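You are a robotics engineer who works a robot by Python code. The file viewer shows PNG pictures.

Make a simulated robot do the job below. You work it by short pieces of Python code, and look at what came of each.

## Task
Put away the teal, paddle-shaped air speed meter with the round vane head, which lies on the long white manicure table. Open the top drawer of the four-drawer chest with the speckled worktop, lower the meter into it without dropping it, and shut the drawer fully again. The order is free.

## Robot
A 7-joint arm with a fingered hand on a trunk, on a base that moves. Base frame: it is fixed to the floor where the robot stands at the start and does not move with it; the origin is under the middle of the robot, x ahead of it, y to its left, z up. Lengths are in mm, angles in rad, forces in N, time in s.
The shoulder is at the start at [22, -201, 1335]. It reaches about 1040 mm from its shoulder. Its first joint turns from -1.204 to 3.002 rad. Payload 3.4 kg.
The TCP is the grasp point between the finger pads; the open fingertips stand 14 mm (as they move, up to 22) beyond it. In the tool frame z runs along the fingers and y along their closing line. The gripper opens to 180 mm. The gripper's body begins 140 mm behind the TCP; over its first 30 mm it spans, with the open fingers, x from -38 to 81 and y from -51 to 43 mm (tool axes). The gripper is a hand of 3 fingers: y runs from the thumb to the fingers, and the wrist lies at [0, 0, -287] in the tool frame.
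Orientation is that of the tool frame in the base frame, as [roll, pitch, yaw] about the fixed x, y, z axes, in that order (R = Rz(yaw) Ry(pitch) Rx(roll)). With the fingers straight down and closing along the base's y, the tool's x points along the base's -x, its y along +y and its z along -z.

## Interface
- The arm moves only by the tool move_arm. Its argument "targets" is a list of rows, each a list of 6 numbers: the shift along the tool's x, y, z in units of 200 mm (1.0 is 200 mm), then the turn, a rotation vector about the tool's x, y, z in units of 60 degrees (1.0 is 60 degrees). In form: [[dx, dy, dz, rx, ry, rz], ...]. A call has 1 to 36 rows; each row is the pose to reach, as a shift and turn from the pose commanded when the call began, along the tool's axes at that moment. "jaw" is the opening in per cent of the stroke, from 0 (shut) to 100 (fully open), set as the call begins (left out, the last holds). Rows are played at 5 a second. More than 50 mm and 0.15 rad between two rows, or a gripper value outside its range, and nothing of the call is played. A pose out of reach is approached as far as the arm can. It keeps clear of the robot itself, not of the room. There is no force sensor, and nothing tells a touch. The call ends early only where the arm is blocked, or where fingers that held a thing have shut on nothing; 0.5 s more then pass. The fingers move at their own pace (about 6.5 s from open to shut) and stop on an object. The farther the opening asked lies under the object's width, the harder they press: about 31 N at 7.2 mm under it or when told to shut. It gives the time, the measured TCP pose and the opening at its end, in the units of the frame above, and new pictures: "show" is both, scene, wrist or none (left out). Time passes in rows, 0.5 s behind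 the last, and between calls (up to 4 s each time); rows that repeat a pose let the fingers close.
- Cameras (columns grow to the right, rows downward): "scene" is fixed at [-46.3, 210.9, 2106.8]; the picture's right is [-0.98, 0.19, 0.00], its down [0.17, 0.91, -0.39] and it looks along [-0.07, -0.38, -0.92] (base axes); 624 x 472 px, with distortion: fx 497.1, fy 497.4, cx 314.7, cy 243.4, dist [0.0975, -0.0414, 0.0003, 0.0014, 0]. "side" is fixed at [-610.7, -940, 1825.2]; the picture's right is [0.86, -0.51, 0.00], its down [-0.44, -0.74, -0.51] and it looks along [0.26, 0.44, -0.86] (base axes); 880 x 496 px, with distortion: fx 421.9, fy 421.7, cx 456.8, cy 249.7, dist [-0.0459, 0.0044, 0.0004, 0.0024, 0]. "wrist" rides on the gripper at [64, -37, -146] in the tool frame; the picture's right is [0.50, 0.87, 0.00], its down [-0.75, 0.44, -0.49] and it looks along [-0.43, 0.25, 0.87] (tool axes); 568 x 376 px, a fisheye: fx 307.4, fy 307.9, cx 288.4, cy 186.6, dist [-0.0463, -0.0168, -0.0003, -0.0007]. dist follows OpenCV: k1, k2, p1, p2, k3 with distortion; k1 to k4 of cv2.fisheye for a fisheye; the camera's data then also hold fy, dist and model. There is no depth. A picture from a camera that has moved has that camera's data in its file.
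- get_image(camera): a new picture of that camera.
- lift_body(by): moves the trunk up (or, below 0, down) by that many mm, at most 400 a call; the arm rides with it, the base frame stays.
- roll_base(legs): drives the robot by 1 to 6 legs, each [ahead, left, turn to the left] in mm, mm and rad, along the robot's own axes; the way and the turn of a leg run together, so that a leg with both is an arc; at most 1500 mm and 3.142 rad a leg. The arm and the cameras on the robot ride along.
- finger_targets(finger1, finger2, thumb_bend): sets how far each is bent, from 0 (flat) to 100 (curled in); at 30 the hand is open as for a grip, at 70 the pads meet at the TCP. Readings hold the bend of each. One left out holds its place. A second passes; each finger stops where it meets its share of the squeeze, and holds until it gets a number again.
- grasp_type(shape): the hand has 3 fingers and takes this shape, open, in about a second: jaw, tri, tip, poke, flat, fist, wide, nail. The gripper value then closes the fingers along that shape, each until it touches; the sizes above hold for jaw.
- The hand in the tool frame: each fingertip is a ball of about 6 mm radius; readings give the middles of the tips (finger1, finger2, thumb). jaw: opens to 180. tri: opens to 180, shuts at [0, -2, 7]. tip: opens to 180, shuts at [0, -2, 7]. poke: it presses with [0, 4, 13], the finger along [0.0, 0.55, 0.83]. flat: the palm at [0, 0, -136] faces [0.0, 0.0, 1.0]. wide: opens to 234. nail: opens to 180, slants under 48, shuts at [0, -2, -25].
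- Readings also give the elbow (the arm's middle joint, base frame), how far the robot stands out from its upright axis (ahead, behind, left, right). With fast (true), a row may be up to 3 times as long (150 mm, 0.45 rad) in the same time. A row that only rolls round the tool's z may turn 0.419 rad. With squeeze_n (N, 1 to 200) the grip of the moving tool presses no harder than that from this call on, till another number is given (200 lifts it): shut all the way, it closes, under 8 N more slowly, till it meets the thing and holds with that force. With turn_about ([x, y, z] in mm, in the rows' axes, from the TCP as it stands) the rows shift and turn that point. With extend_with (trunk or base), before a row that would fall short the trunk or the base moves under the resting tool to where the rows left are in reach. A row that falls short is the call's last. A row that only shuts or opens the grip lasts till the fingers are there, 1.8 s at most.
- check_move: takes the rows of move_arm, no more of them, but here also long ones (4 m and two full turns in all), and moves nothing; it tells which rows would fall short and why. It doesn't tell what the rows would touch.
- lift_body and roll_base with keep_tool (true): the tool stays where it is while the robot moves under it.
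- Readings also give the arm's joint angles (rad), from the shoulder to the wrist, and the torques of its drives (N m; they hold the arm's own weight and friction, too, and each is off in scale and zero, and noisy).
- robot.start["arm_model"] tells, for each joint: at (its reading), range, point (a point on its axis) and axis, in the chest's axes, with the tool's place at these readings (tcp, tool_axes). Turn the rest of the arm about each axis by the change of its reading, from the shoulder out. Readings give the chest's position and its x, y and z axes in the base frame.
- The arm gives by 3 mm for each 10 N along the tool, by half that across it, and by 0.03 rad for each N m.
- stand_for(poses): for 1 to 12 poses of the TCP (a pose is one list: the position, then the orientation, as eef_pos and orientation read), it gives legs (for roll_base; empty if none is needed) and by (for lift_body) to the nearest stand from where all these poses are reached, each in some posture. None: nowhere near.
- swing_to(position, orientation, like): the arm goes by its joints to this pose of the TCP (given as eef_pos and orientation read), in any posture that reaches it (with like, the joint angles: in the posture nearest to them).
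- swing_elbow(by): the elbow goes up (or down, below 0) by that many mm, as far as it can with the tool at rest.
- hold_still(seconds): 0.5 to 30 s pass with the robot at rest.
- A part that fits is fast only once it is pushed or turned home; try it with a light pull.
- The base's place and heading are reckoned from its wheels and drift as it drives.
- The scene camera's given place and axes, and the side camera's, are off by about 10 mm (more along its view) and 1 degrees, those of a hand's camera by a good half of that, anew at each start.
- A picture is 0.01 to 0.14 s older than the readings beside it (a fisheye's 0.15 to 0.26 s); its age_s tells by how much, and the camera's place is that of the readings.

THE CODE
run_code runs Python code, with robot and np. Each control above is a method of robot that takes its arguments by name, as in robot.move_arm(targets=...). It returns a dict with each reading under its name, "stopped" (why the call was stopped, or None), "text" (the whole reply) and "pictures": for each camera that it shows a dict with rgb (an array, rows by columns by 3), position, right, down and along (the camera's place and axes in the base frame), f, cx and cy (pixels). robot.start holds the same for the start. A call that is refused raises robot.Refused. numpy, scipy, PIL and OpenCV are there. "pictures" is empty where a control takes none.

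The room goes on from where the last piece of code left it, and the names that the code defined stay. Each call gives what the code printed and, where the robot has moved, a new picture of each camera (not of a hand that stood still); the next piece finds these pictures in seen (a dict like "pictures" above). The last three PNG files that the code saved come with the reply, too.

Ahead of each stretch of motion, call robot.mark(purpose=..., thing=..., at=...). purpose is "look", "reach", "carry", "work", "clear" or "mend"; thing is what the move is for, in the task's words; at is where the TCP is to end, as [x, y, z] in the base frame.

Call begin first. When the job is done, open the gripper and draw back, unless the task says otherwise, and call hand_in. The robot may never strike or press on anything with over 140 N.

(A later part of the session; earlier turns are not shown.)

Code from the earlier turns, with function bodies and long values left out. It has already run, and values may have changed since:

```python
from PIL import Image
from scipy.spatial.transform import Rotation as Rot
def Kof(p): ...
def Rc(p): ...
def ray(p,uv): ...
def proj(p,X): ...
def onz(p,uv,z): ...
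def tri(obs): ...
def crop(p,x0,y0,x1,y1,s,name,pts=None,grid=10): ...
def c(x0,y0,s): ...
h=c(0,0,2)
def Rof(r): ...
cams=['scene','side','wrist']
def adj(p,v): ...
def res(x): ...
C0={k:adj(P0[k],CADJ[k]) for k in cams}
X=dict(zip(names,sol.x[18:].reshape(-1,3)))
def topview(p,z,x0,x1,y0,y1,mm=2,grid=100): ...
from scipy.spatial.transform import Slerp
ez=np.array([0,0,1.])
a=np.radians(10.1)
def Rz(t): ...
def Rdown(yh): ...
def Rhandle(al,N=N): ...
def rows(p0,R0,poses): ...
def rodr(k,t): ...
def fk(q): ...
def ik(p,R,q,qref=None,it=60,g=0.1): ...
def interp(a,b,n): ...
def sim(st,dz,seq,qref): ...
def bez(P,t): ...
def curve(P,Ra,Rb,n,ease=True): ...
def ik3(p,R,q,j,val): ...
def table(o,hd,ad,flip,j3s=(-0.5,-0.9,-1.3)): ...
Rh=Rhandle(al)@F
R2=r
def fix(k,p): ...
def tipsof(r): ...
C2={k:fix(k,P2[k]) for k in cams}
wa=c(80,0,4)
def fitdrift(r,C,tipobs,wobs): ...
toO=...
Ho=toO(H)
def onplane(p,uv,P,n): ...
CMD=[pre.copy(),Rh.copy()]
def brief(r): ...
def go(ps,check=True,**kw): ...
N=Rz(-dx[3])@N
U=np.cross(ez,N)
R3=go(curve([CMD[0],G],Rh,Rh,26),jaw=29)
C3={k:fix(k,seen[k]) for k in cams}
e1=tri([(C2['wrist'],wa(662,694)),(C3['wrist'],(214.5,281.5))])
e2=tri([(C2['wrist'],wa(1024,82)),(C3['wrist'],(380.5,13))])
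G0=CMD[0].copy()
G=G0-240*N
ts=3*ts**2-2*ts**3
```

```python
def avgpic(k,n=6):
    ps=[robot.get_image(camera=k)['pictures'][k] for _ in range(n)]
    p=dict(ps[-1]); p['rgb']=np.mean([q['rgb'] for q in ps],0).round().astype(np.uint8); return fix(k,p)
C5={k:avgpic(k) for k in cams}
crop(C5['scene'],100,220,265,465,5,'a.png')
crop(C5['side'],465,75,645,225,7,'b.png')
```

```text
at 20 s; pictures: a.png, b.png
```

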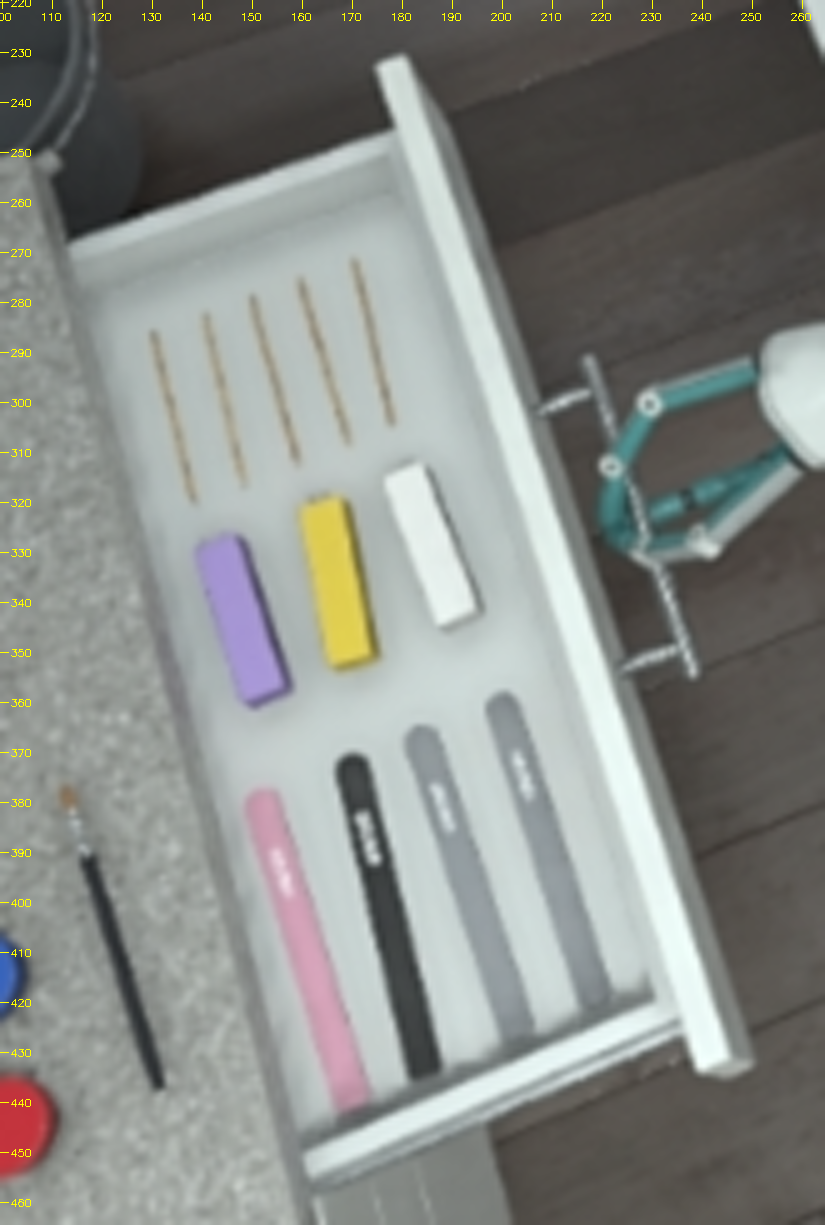

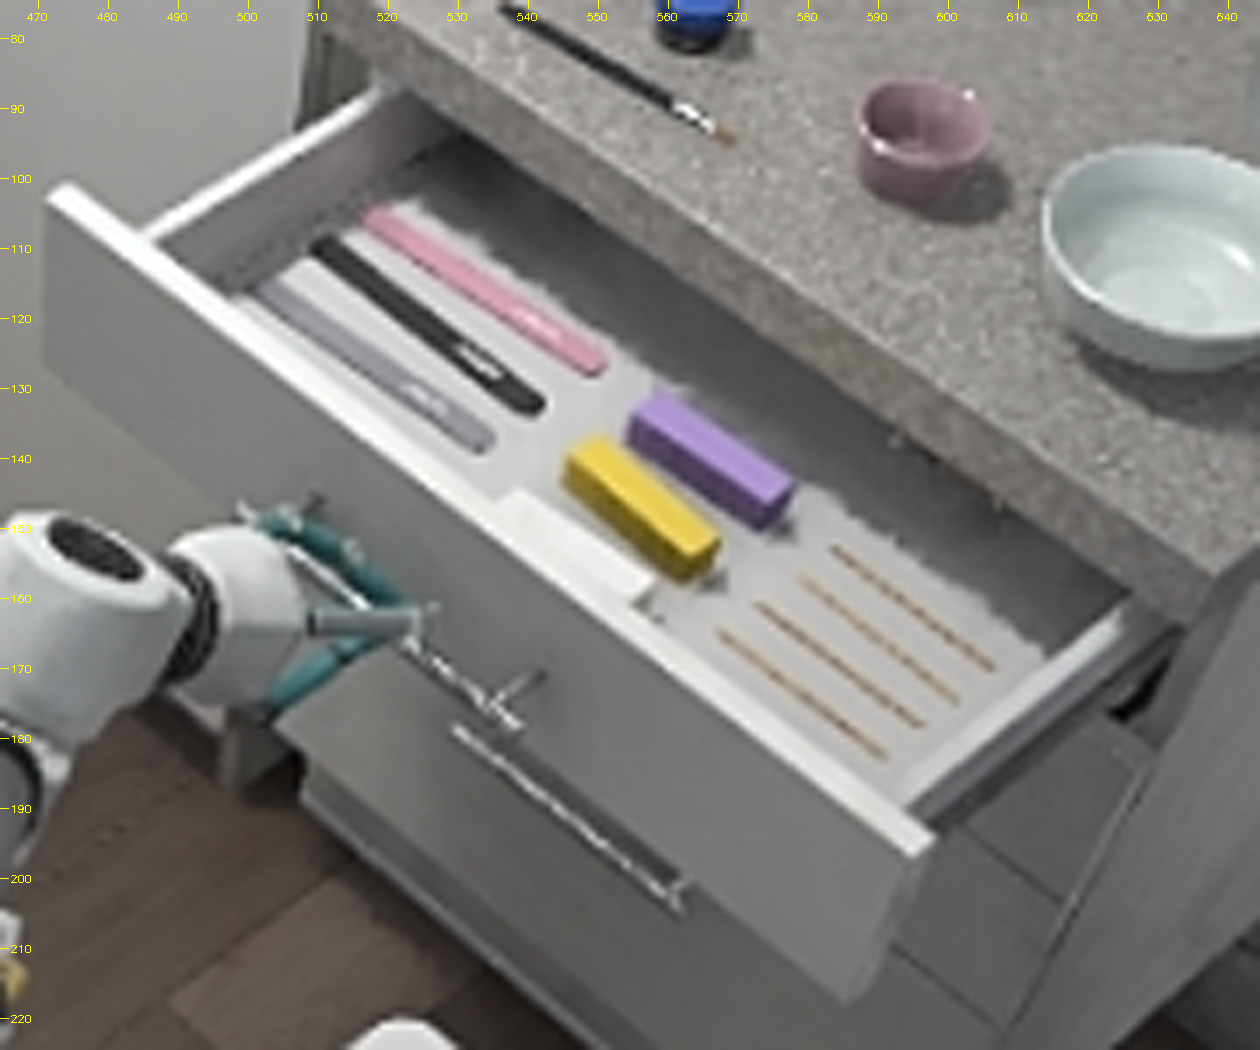

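```python
na=c(100,220,5); sb=c(465,75,7)
Nw=np.array([np.cos(a),np.sin(a),0]); Uw=np.cross(ez,Nw); W=np.stack([Nw,Uw,ez])
for nm,(pa,pb) in dict(pink=((262,797),(597,367)),black=((351,762),(535,406)),grey=((421,733),(485,443)),s1=((194,502),(832,548)),s1e=((153,331),(996,670)),s3=((298,465),(756,604)),s3e=((252,295),(926,728)),s4=((349,445),(718,631)),s4e=((300,279),(888,759)),purple=((242,618),(714,448)),yellow=((337,581),(641,498)),fr=((390,60),(925,847)),fl=((713,1070),(57,191)),side=((392,137),(895,800)),hm=((587,356),(521,728))).items():
    p,e=tri([(C5['scene'],na(*pa)),(C5['side'],sb(*pb))]); print(nm,W@p,e)
def rot(p):
    q=dict(p)
    for k in('position','right','down','along'): q[k]=W@np.array(p[k])
    return q
Image.fromarray(np.hstack([topview(rot(C5[k]),672,50,550,-520,160,mm=.7,grid=50) for k in('scene','side')])).save('a.png')
```

```text
pink [ 330.7 -116.7  675.7] [0.1, 0.1]
black [ 280.8 -116.   677.2] [0.3, 0.3]
grey [ 241.1 -116.8  675.5] [0.2, 0.2]
s1 [ 324.1 -291.2  676.4] [0.9, 0.9]
s1e [ 321.5 -401.5  676.3] [0.1, 0.1]
s3 [ 264.  -290.6  675.2] [0.7, 0.7]
s3e [ 263.  -402.4  676.1] [0.7, 0.7]
s4 [ 233.5 -290.7  676.4] [0.7, 0.7]
s4e [ 234.3 -402.2  674.1] [0.5, 0.5]
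purple [ 312.4 -211.2  695.9] [0.8, 0.8]
yellow [ 257.5 -210.7  695. ] [0.5, 0.5]
fr [ 135.1 -478.1  757.8] [0.3, 0.3]
fl [136.3 116.  755.6] [0.1, 0.1]
side [ 153.9 -442.8  741.7] [5.6, 5.6]
hm [  87.7 -281.7  703.1] [0.0, 0.0]
at 20 s; pictures: a.png
```

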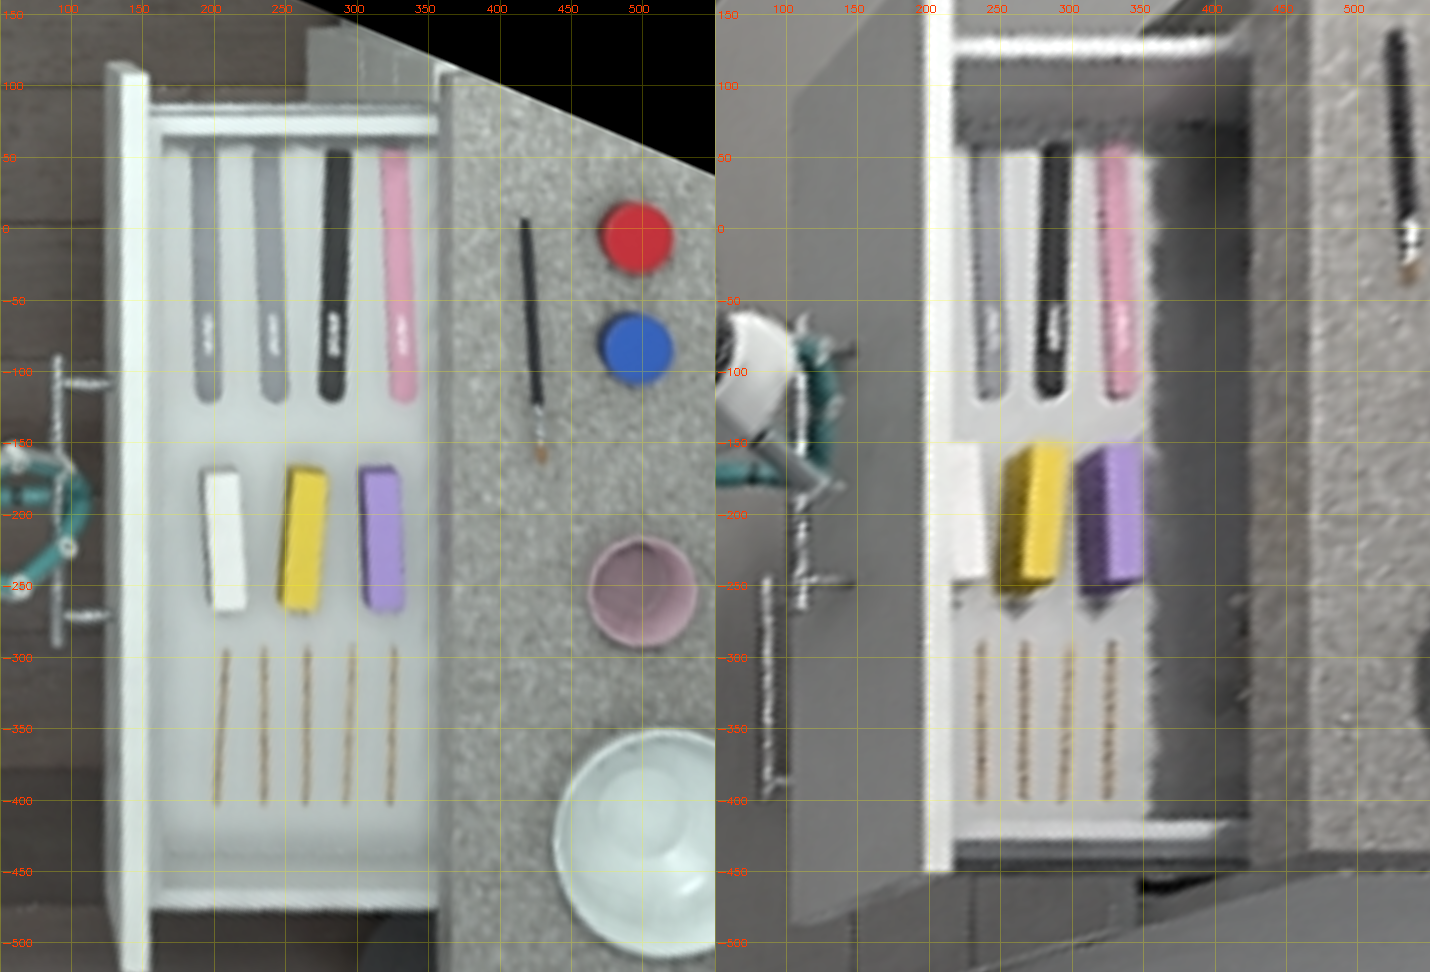

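```python
p=avgpic('side',12); q=dict(p); q['rgb']=np.clip((p['rgb'].astype(float)-35)*2.6,0,255).astype(np.uint8)
crop(q,510,80,650,200,9,'a.png')
p=avgpic('wrist',4); crop(p,100,120,420,376,4,'b.png',grid=20)
```

```text
at 20 s; pictures: a.png, b.png
```

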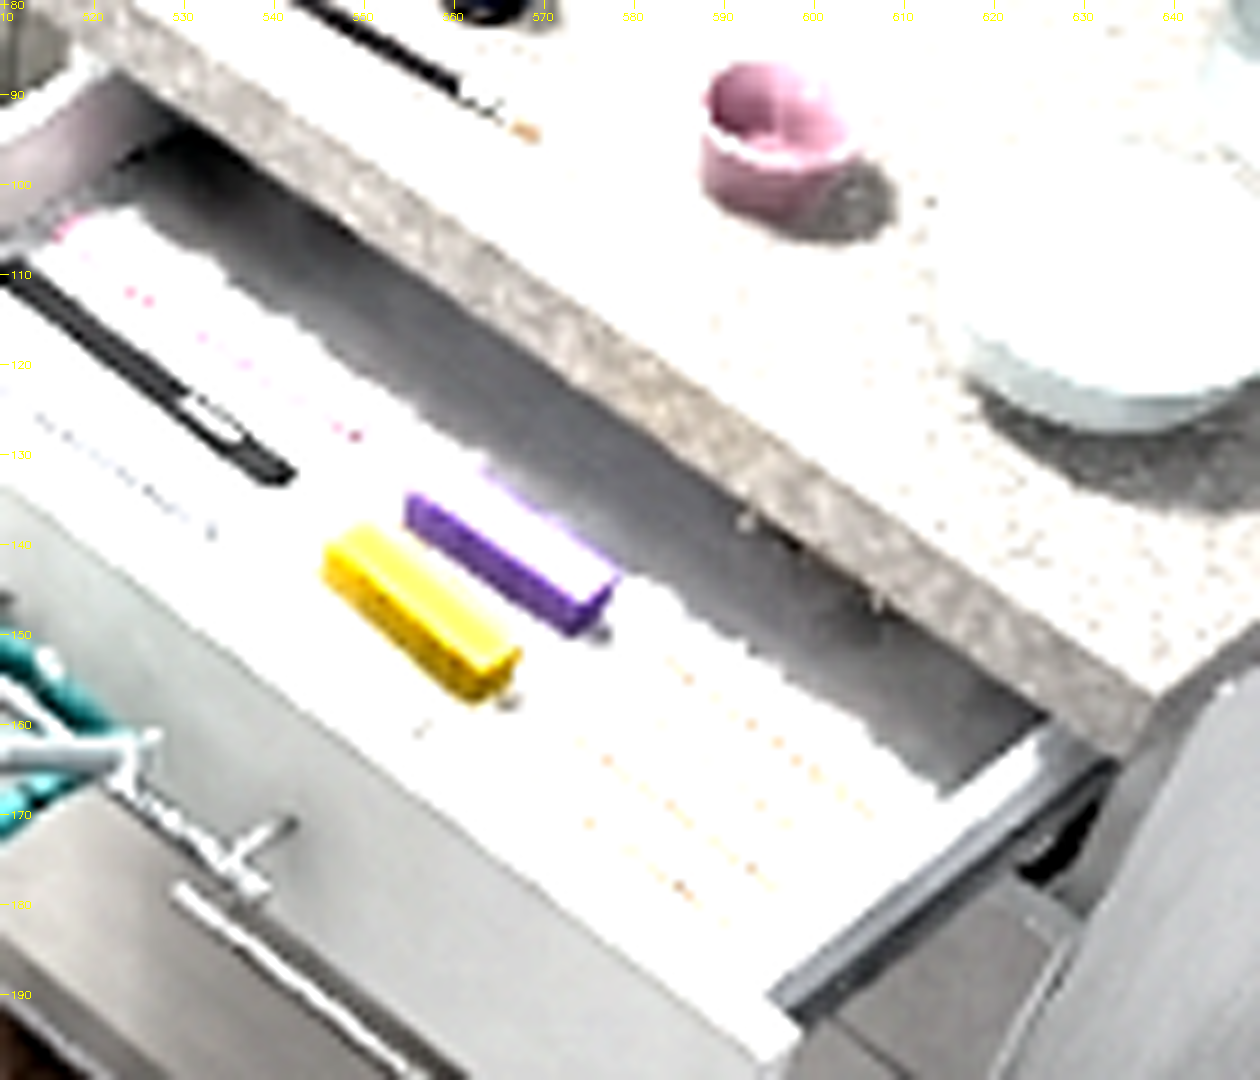

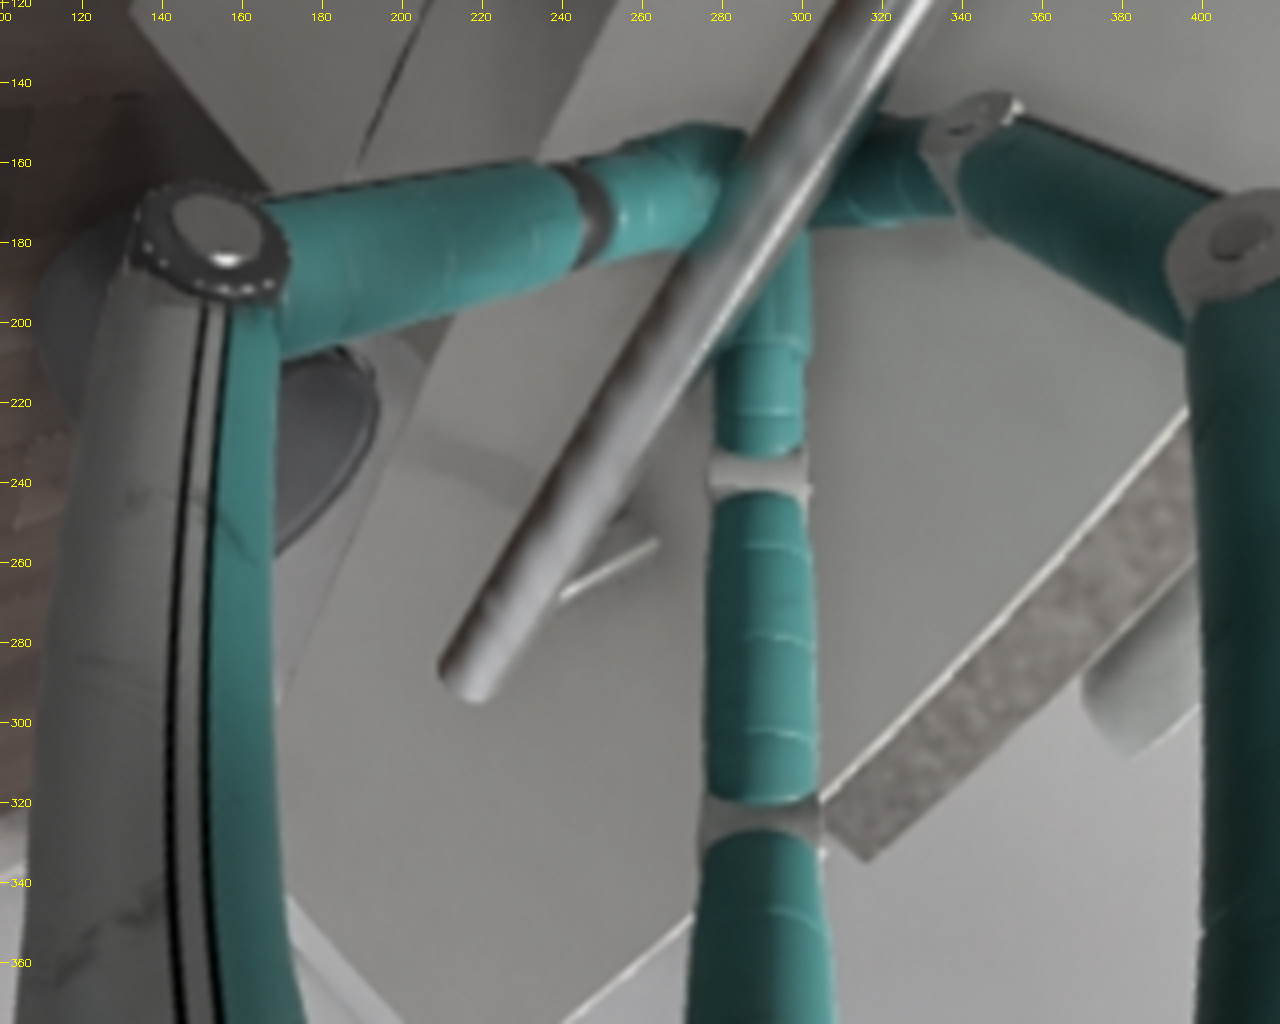

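```python
Gs=CMD[0].copy()
print(robot.check_move(targets=rows(CMD[0],CMD[1],[(Gs-110*N,Rh),(Gs-110*N-50*Rh[:,2],Rh)]))['text'])
robot.mark(purpose="work",thing="top drawer",at=(Gs-100*N).round().tolist())
for i in range(5):
    ps=[(CMD[0]-N*d,Rh) for d in (10,20)]
    r=robot.move_arm(targets=rows(CMD[0],CMD[1],ps)); CMD[0]=ps[-1][0].copy()
    lag=(np.array(r['eef_pos'])-CMD[0])@N
    print(round((G0-CMD[0])@N),round(lag,1),r['grip_width'],r['fingertips'],r['joint torques'],r['stopped'])
    if lag>5.5 or r['grip_width']>4 or r['stopped']: break
R6=r; brief(r)
```

```text
every row is in reach
fingertips at the last pose, as now bent (base frame): [[-23.0, -182.0, 723.0], [-22.0, -188.0, 723.0], [-27.0, -185.0, 719.0]]
260 1.9 1.6 [[3.1, 2.0, 5.9], [-3.1, 1.6, 6.5], [0.1, -4.0, 5.1]] [4.4, 6.72, 4.8, 9.98, -1.79, -0.65, 0.07] None
280 1.7 1.1 [[3.1, 2.0, 5.9], [-3.1, 1.6, 6.5], [0.1, -4.0, 5.1]] [2.17, 7.05, 3.8, 8.97, -1.47, -0.69, 0.16] None
300 0.6 1.1 [[3.1, 2.0, 5.9], [-3.1, 1.6, 6.5], [0.1, -4.0, 5.1]] [1.66, 6.86, 3.13, 9.06, -1.45, -0.91, 0.01] None
320 1.6 1.1 [[3.1, 2.0, 5.9], [-3.1, 1.6, 6.5], [0.1, -4.0, 5.1]] [0.76, 6.53, 3.08, 8.57, -1.4, -0.89, 0.02] None
340 13.6 1.3 [[3.3, 3.2, 6.3], [-2.7, 2.5, 5.9], [0.1, -4.0, 5.1]] [-10.98, 9.8, -2.16, 6.04, -0.81, -1.11, 0.01] None
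stopped None
time 24.6
eef_pos [34.9, -174.3, 694.4]
orientation [2.176, 0.0, 1.746]
grip_width 1.3
bend [71.0, 71.0, 73.0]
fingertips [[3.3, 3.2, 6.3], [-2.7, 2.5, 5.9], [0.1, -4.0, 5.1]]
joint angles [-0.344, 0.688, -0.831, 1.705, -1.175, -0.604, 1.785]
joint torques [-10.98, 9.8, -2.16, 6.04, -0.81, -1.11, 0.01]
elbow [-410.4, -446.9, 1037.9]
robot x, y, heading [-341.0, -21.8, 0.006]
["joints allow a turn about the tool's z of: [4.014, -5.236]"]
at 25 s; pictures: scene, wrist, side
```

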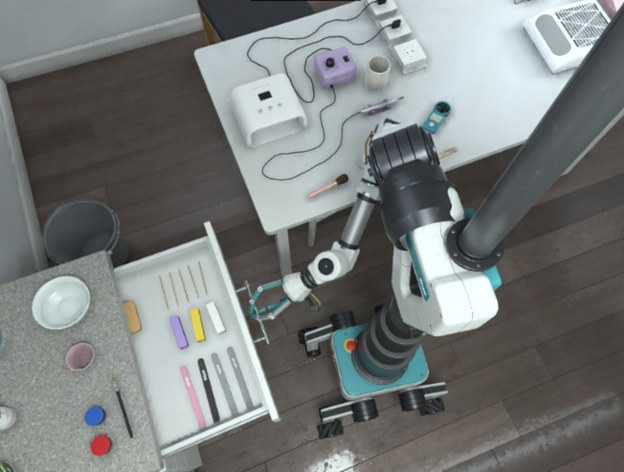

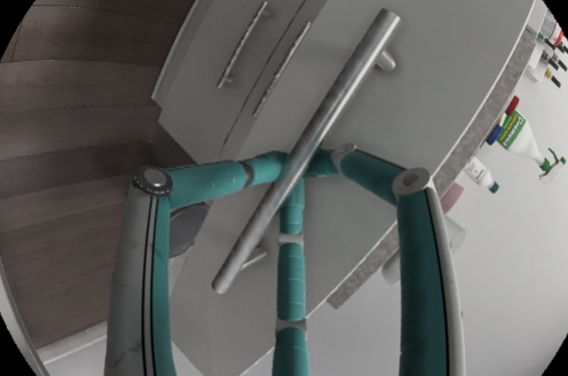

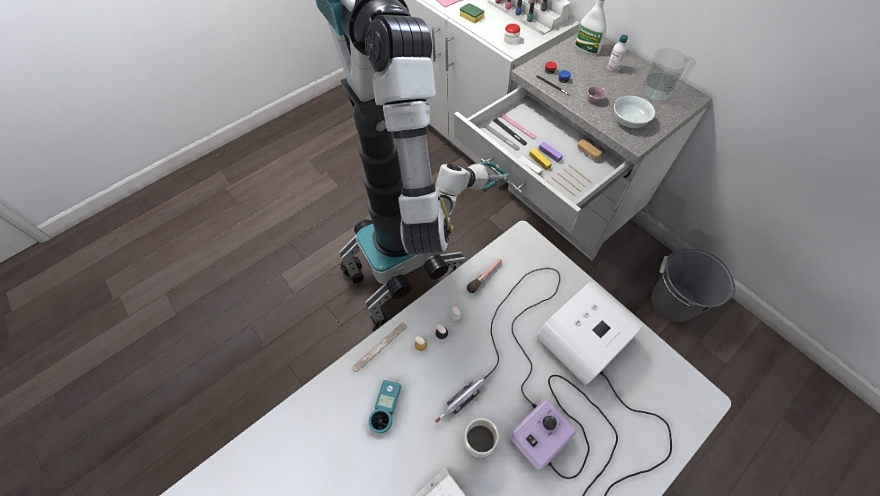

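```python
C6={k:fix(k,seen[k]) for k in cams}
Image.fromarray(np.hstack([topview(rot(C6[k]),672,0,500,-520,160,mm=.7,grid=50) for k in('scene','side')])).save('a.png')
# finger joints in the tool frame from the wrist pictures (thumb lies in the plane x=0)
def intool(r,p,uv):
    R=Rof(r); P=onplane(p,uv,np.array(r['eef_pos']),R[:,0]); return R.T@(P-r['eef_pos'])
print('open180',[intool(R2,C2['wrist'],uv) for uv in((80,166),(124,114),(139,93))])
print('open52',[intool(R3,C3['wrist'],uv) for uv in((110,172),(205,152),(235,141))])
print('shut',[intool(R6,C6['wrist'],uv) for uv in((152,181),(245,171),(278,163))])
```

```text
open180 [array([  0. , -80.6, -72.2]), array([ -0. , -88.2, -24.5]), array([ -0. , -95.6,   5.8])]
open52 [array([ -0. , -71.5, -64.9]), array([ -0. , -45.1, -19.5]), array([ -0. , -34.2,   8.1])]
shut [array([  0. , -55.7, -60.6]), array([  0. , -23.7, -21.7]), array([ 0. , -7.2,  4.6])]
at 25 s; pictures: a.png
```

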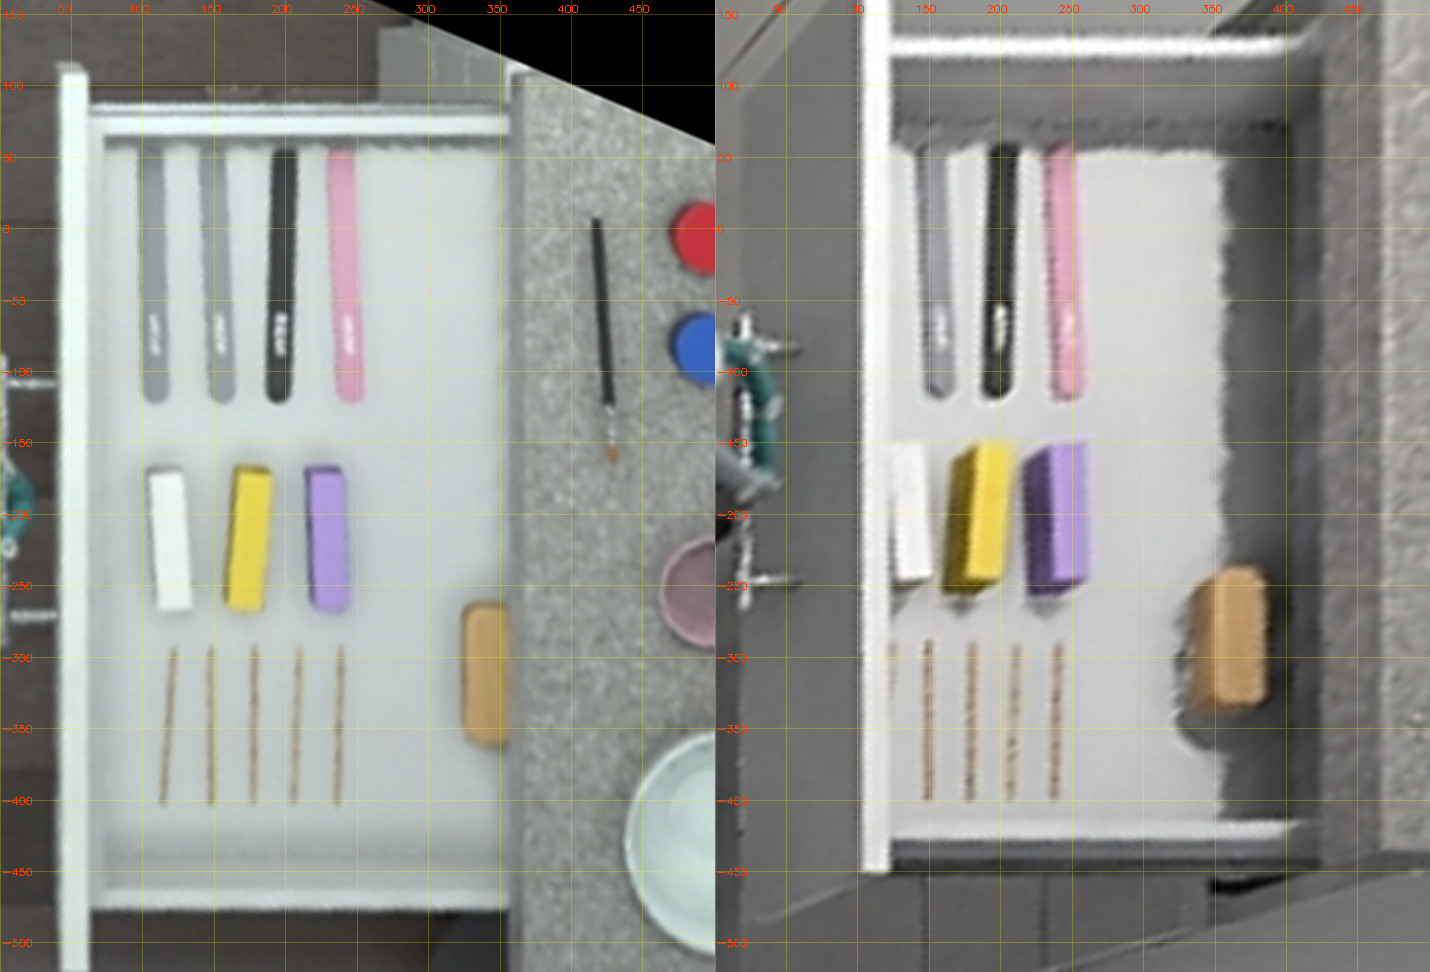

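```python
from scipy.interpolate import CubicSpline, PchipInterpolator
from scipy.spatial.transform import RotationSpline
def path(keys):
    # keys: (row index, position, rotation); smooth monotone interpolation
    t=[k[0] for k in keys]; R_0=keys[0][2]
    f=PchipInterpolator(t,np.array([k[1] for k in keys])); g=PchipInterpolator(t,np.array([Rot.from_matrix(R_0.T@k[2]).as_rotvec() for k in keys]))
    return [(f(i),R_0@Rot.from_rotvec(g(i)).as_matrix()) for i in range(1,t[-1]+1)]
def steps(ps):
    q=[tuple(CMD)]+ps
    return max(np.linalg.norm(b[0]-a_[0]) for a_,b in zip(q,q[1:])),max(Rot.from_matrix(a_[1].T@b[1]).magnitude() for a_,b in zip(q,q[1:]))
Gopen=G0-325*N
B=np.array([*R6['robot x, y, heading'][:2],0.])
axm=np.array([np.cos(np.radians(45.8)),np.sin(np.radians(45.8)),0]); latm=np.array([axm[1],-axm[0],0])
Mg=X['vane']+39*axm+11*latm; Mg[2]=767
Rg=Rdown(np.radians(-39.9))
TURN=np.radians(-80)
toward=(Mg-B); toward[2]=0; toward/=np.linalg.norm(toward)
after=Mg-50*toward+ez*135
before=B+Rz(-TURN)@(after-B); Rb=Rz(-TURN)@Rg
print(Mg,after,before)
zt,yt=Rh[:,2],Rh[:,1]
sl=Slerp([0,1],Rot.from_matrix([Rh,Rb])); Rs=lambda t:sl(t).as_matrix()
k1=Gopen-32*zt+5*yt
ps=path([(0,CMD[0],Rh),(2,Gopen,Rh),(7,Gopen+2*yt-1*zt,Rh),(10,k1,Rh),(14,k1+ez*95+5*N,Rs(.3)),(18,k1+ez*160+70*N-75*U,Rs(.65)),(24,before,Rb)])
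print(steps(ps))
print(robot.check_move(targets=rows(CMD[0],CMD[1],ps))['text'])
q=np.array(R6['joint angles'])
for i,(p,R) in enumerate(ps):
    q,e=ik(p-B-[0,0,1334],R,q)
    if i%2: print(i+1,W@p,q.round(2).tolist(),round(e,3),fk(q)[2][3]+B+[0,0,1334])
```

```text
[-636.4 -686.1  767. ] [-616.1 -640.4  902. ] [ 220.4 -400.1  902. ]
(np.float64(38.929012284796464), 0.10627431873781358)
every row is in reach
fingertips at the last pose, as now bent (base frame): [[221.0, -396.0, 896.0], [225.0, -401.0, 896.0], [217.0, -403.0, 897.0]]
2 [   5.2 -177.7  696.1] [-0.34, 0.7, -0.83, 1.7, -1.15, -0.59, 1.78] 0.0 [-404.9 -445.3 1036.8]
4 [   5.4 -177.7  696.5] [-0.34, 0.7, -0.83, 1.7, -1.15, -0.59, 1.78] 0.0 [-404.8 -445.3 1036.8]
6 [   5.5 -177.7  697.5] [-0.34, 0.7, -0.83, 1.71, -1.14, -0.59, 1.78] 0.0 [-404.8 -445.8 1037.1]
8 [  -0.6 -177.7  701.7] [-0.35, 0.71, -0.83, 1.73, -1.15, -0.6, 1.78] 0.0 [-408.6 -449.2 1040.9]
10 [ -18.1 -177.7  718.6] [-0.4, 0.75, -0.82, 1.8, -1.14, -0.63, 1.77] 0.0 [-419.2 -460.8 1053.9]
12 [ -16.8 -177.5  761.5] [-0.36, 0.85, -0.88, 2.04, -0.78, -0.75, 1.42] 0.0 [-400.7 -490.  1076.1]
14 [ -13.1 -177.7  813.6] [-0.18, 0.98, -0.99, 2.32, -0.31, -1.01, 1.08] 0.0 [-347.9 -522.1 1103.1]
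16 [  12.3 -204.2  852.4] [0.08, 1.07, -0.98, 2.44, 0.18, -1.19, 0.85] 0.0 [-287.6 -541.4 1132.5]
18 [  51.7 -252.9  878.6] [0.36, 1.11, -0.93, 2.37, 0.67, -1.3, 0.61] 0.0 [-235.6 -548.5 1162. ]
20 [  83.9 -303.2  890.5] [0.55, 1.08, -0.91, 2.2, 0.96, -1.41, 0.37] 0.0 [-200.  -543.4 1174.3]
22 [ 115.5 -363.5  898.8] [0.7, 1.03, -0.9, 1.97, 1.12, -1.53, 0.13] 0.0 [-165.9 -531.9 1181. ]
24 [ 146.8 -432.6  902. ] [0.83, 0.95, -0.93, 1.67, 1.17, -1.61, -0.12] 0.0 [-129.7 -514.1 1186.7]
at 25 s; pictures: scene, wrist, side
```

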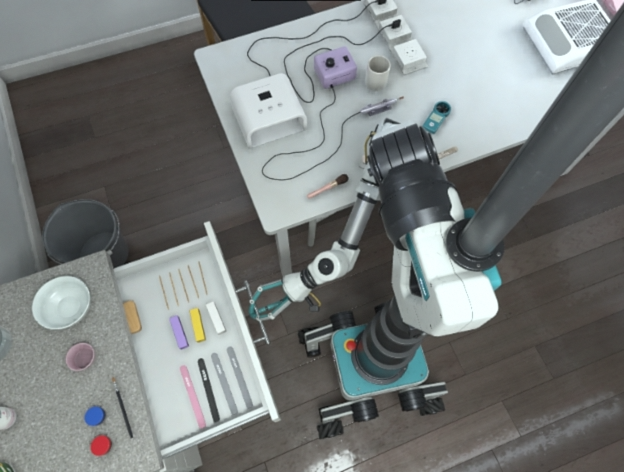

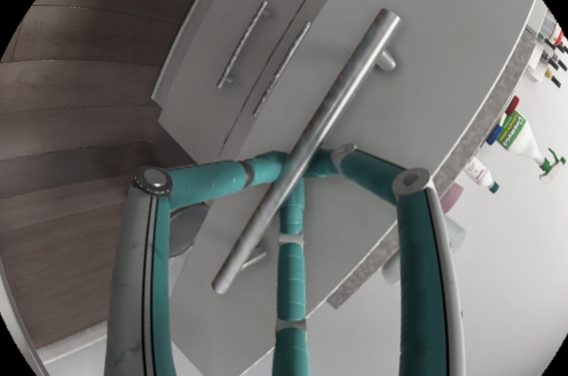

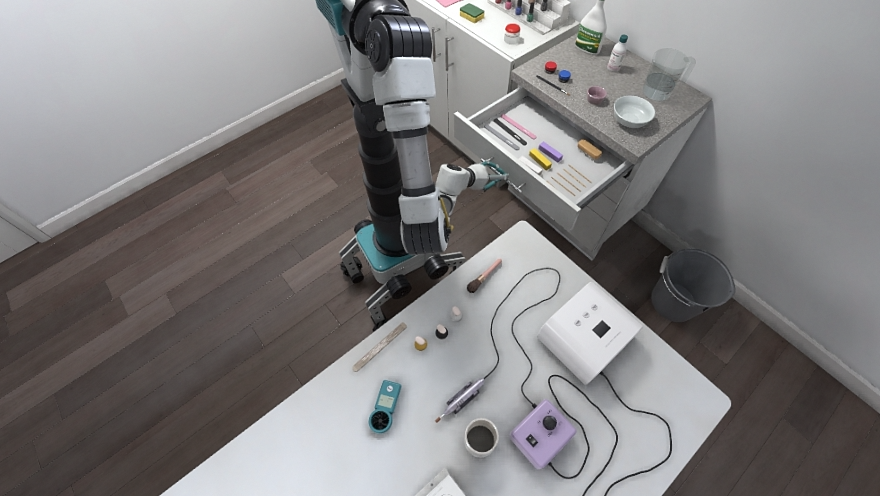

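```python
robot.mark(purpose="clear",thing="top drawer handle",at=before.round().tolist())
R7=go(ps,check=False,jaw=56)
```

```text
stopped None
time 30.2
eef_pos [218.7, -401.0, 902.2]
orientation [-3.141, -0.002, 2.274]
grip_width 101.2
bend [48.0, 48.0, 47.0]
fingertips [[49.6, 29.5, 7.4], [-49.7, 28.9, 6.6], [0.7, -57.3, 6.5]]
joint angles [0.81, 0.946, -0.894, 1.716, 1.155, -1.642, -0.098]
joint torques [18.26, 8.14, 7.85, 3.12, -0.94, -0.13, 0.06]
elbow [-132.4, -519.1, 1177.6]
robot x, y, heading [-341.2, -22.0, 0.004]
["joints allow a turn about the tool's z of: [3.316, -2.967]"]
err [-1.7 -0.9  0.2]
at 30 s; pictures: scene, wrist, side
```

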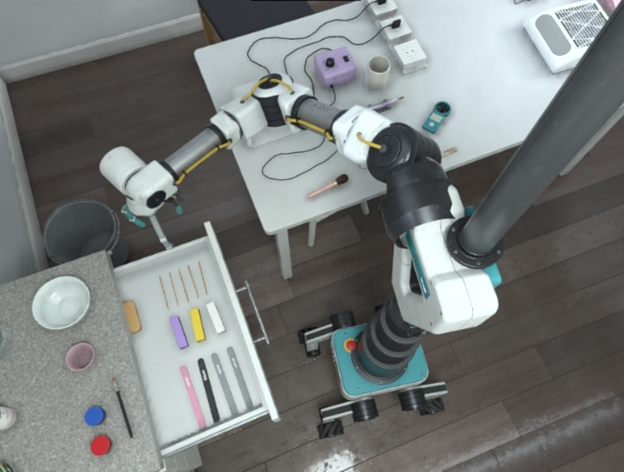

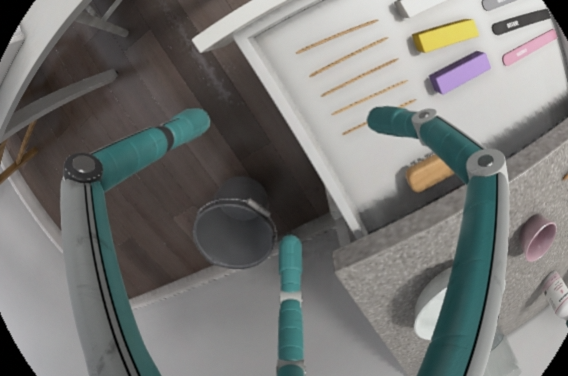

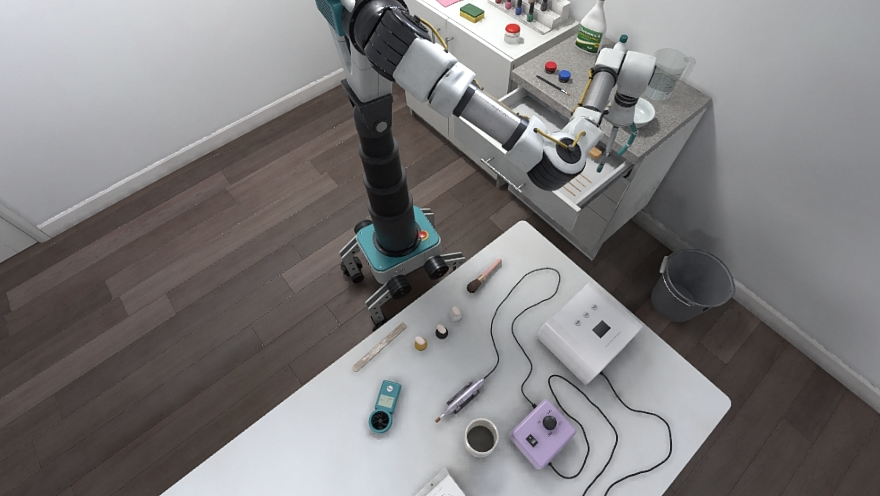

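```python
C7={k:fix(k,seen[k]) for k in cams}
lamp=tri([(C0['side'],h(1203,657)),(C0['scene'],h(529,190))]); print('lamp',lamp)
assert lamp[0][2]<855
def roll(legs,prev):
    r=robot.roll_base(legs=legs); brief(r)
    b0=prev['robot x, y, heading']; b1=r['robot x, y, heading']
    T=Rz(b1[2]-b0[2]); CMD[0]=T@(CMD[0]-[b0[0],b0[1],0])+[b1[0],b1[1],0]; CMD[1]=T@CMD[1]
    print('err',np.array(r['eef_pos'])-CMD[0]); return r
robot.mark(purpose="reach",thing="air speed meter",at=Mg.round().tolist())
R8=roll([[0,0,float(TURN)]],R7)
```

```text
lamp (array([-111.1, -809. ,  847.6]), [0.7, 0.7])
stopped None
time 34.0
eef_pos [-627.2, -636.6, 902.0]
orientation [3.14, 0.002, 0.866]
grip_width 101.2
bend [48.0, 48.0, 47.0]
fingertips [[49.6, 29.5, 7.4], [-49.7, 28.9, 6.6], [0.7, -57.3, 6.5]]
joint angles [0.812, 0.946, -0.894, 1.716, 1.152, -1.642, -0.096]
joint torques [18.15, 7.9, 8.15, 3.14, -0.93, -0.22, 0.01]
elbow [-800.9, -311.3, 1183.6]
robot x, y, heading [-345.4, -14.2, -1.418]
err [  8.9 -10.9   0. ]
at 34 s; pictures: scene, wrist, side
```

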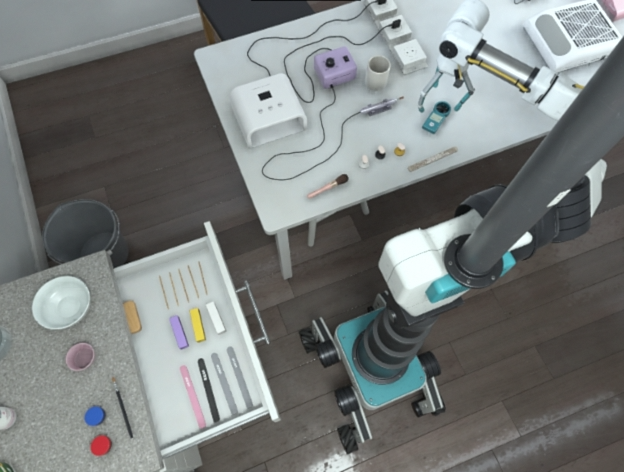

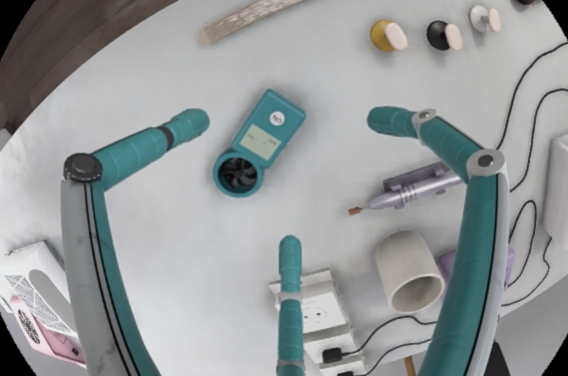

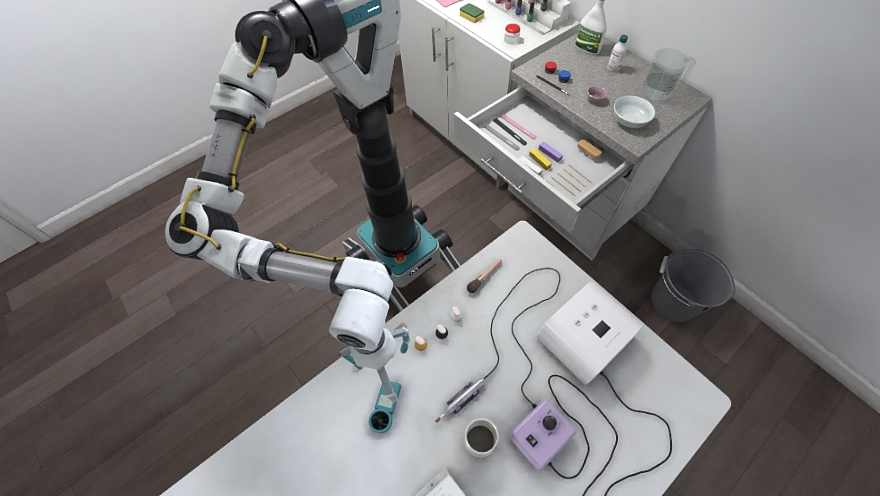

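```python
def resync(rprev,cprev,r):
    T=Rof(r)@Rof(rprev).T; yaw=np.arctan2(T[1,0],T[0,0]); T=Rz(yaw)
    CMD[0]=np.array(r['eef_pos'])+T@(cprev[0]-rprev['eef_pos']); CMD[1]=T@cprev[1]
resync(R7,(before,Rb),R8); print(CMD[0])
C8={k:avgpic(k,4) for k in cams}
ks=['button','vane','file1','drill','cap1','cap2','cap3','cup']
crop(C8['wrist'],195,75,325,210,8,'a.png',proj(C8['wrist'],[X[k] for k in ks]))
crop(C8['wrist'],180,0,520,330,4,'b.png',proj(C8['wrist'],[X[k] for k in ks]),grid=20)
crop(C8['scene'],405,55,485,140,7,'c1.png',proj(C8['scene'],tipsof(R8)))
crop(C8['side'],335,315,420,400,7,'c2.png',proj(C8['side'],tipsof(R8)))
Image.fromarray(np.hstack([np.array(Image.open(f)) for f in('c1.png','c2.png')])).save('c.png')
import os; os.remove('c1.png'); os.remove('c2.png')
```

```text
[-626.1 -638.2  901.8]
at 34 s; pictures: a.png, b.png, c.png
```

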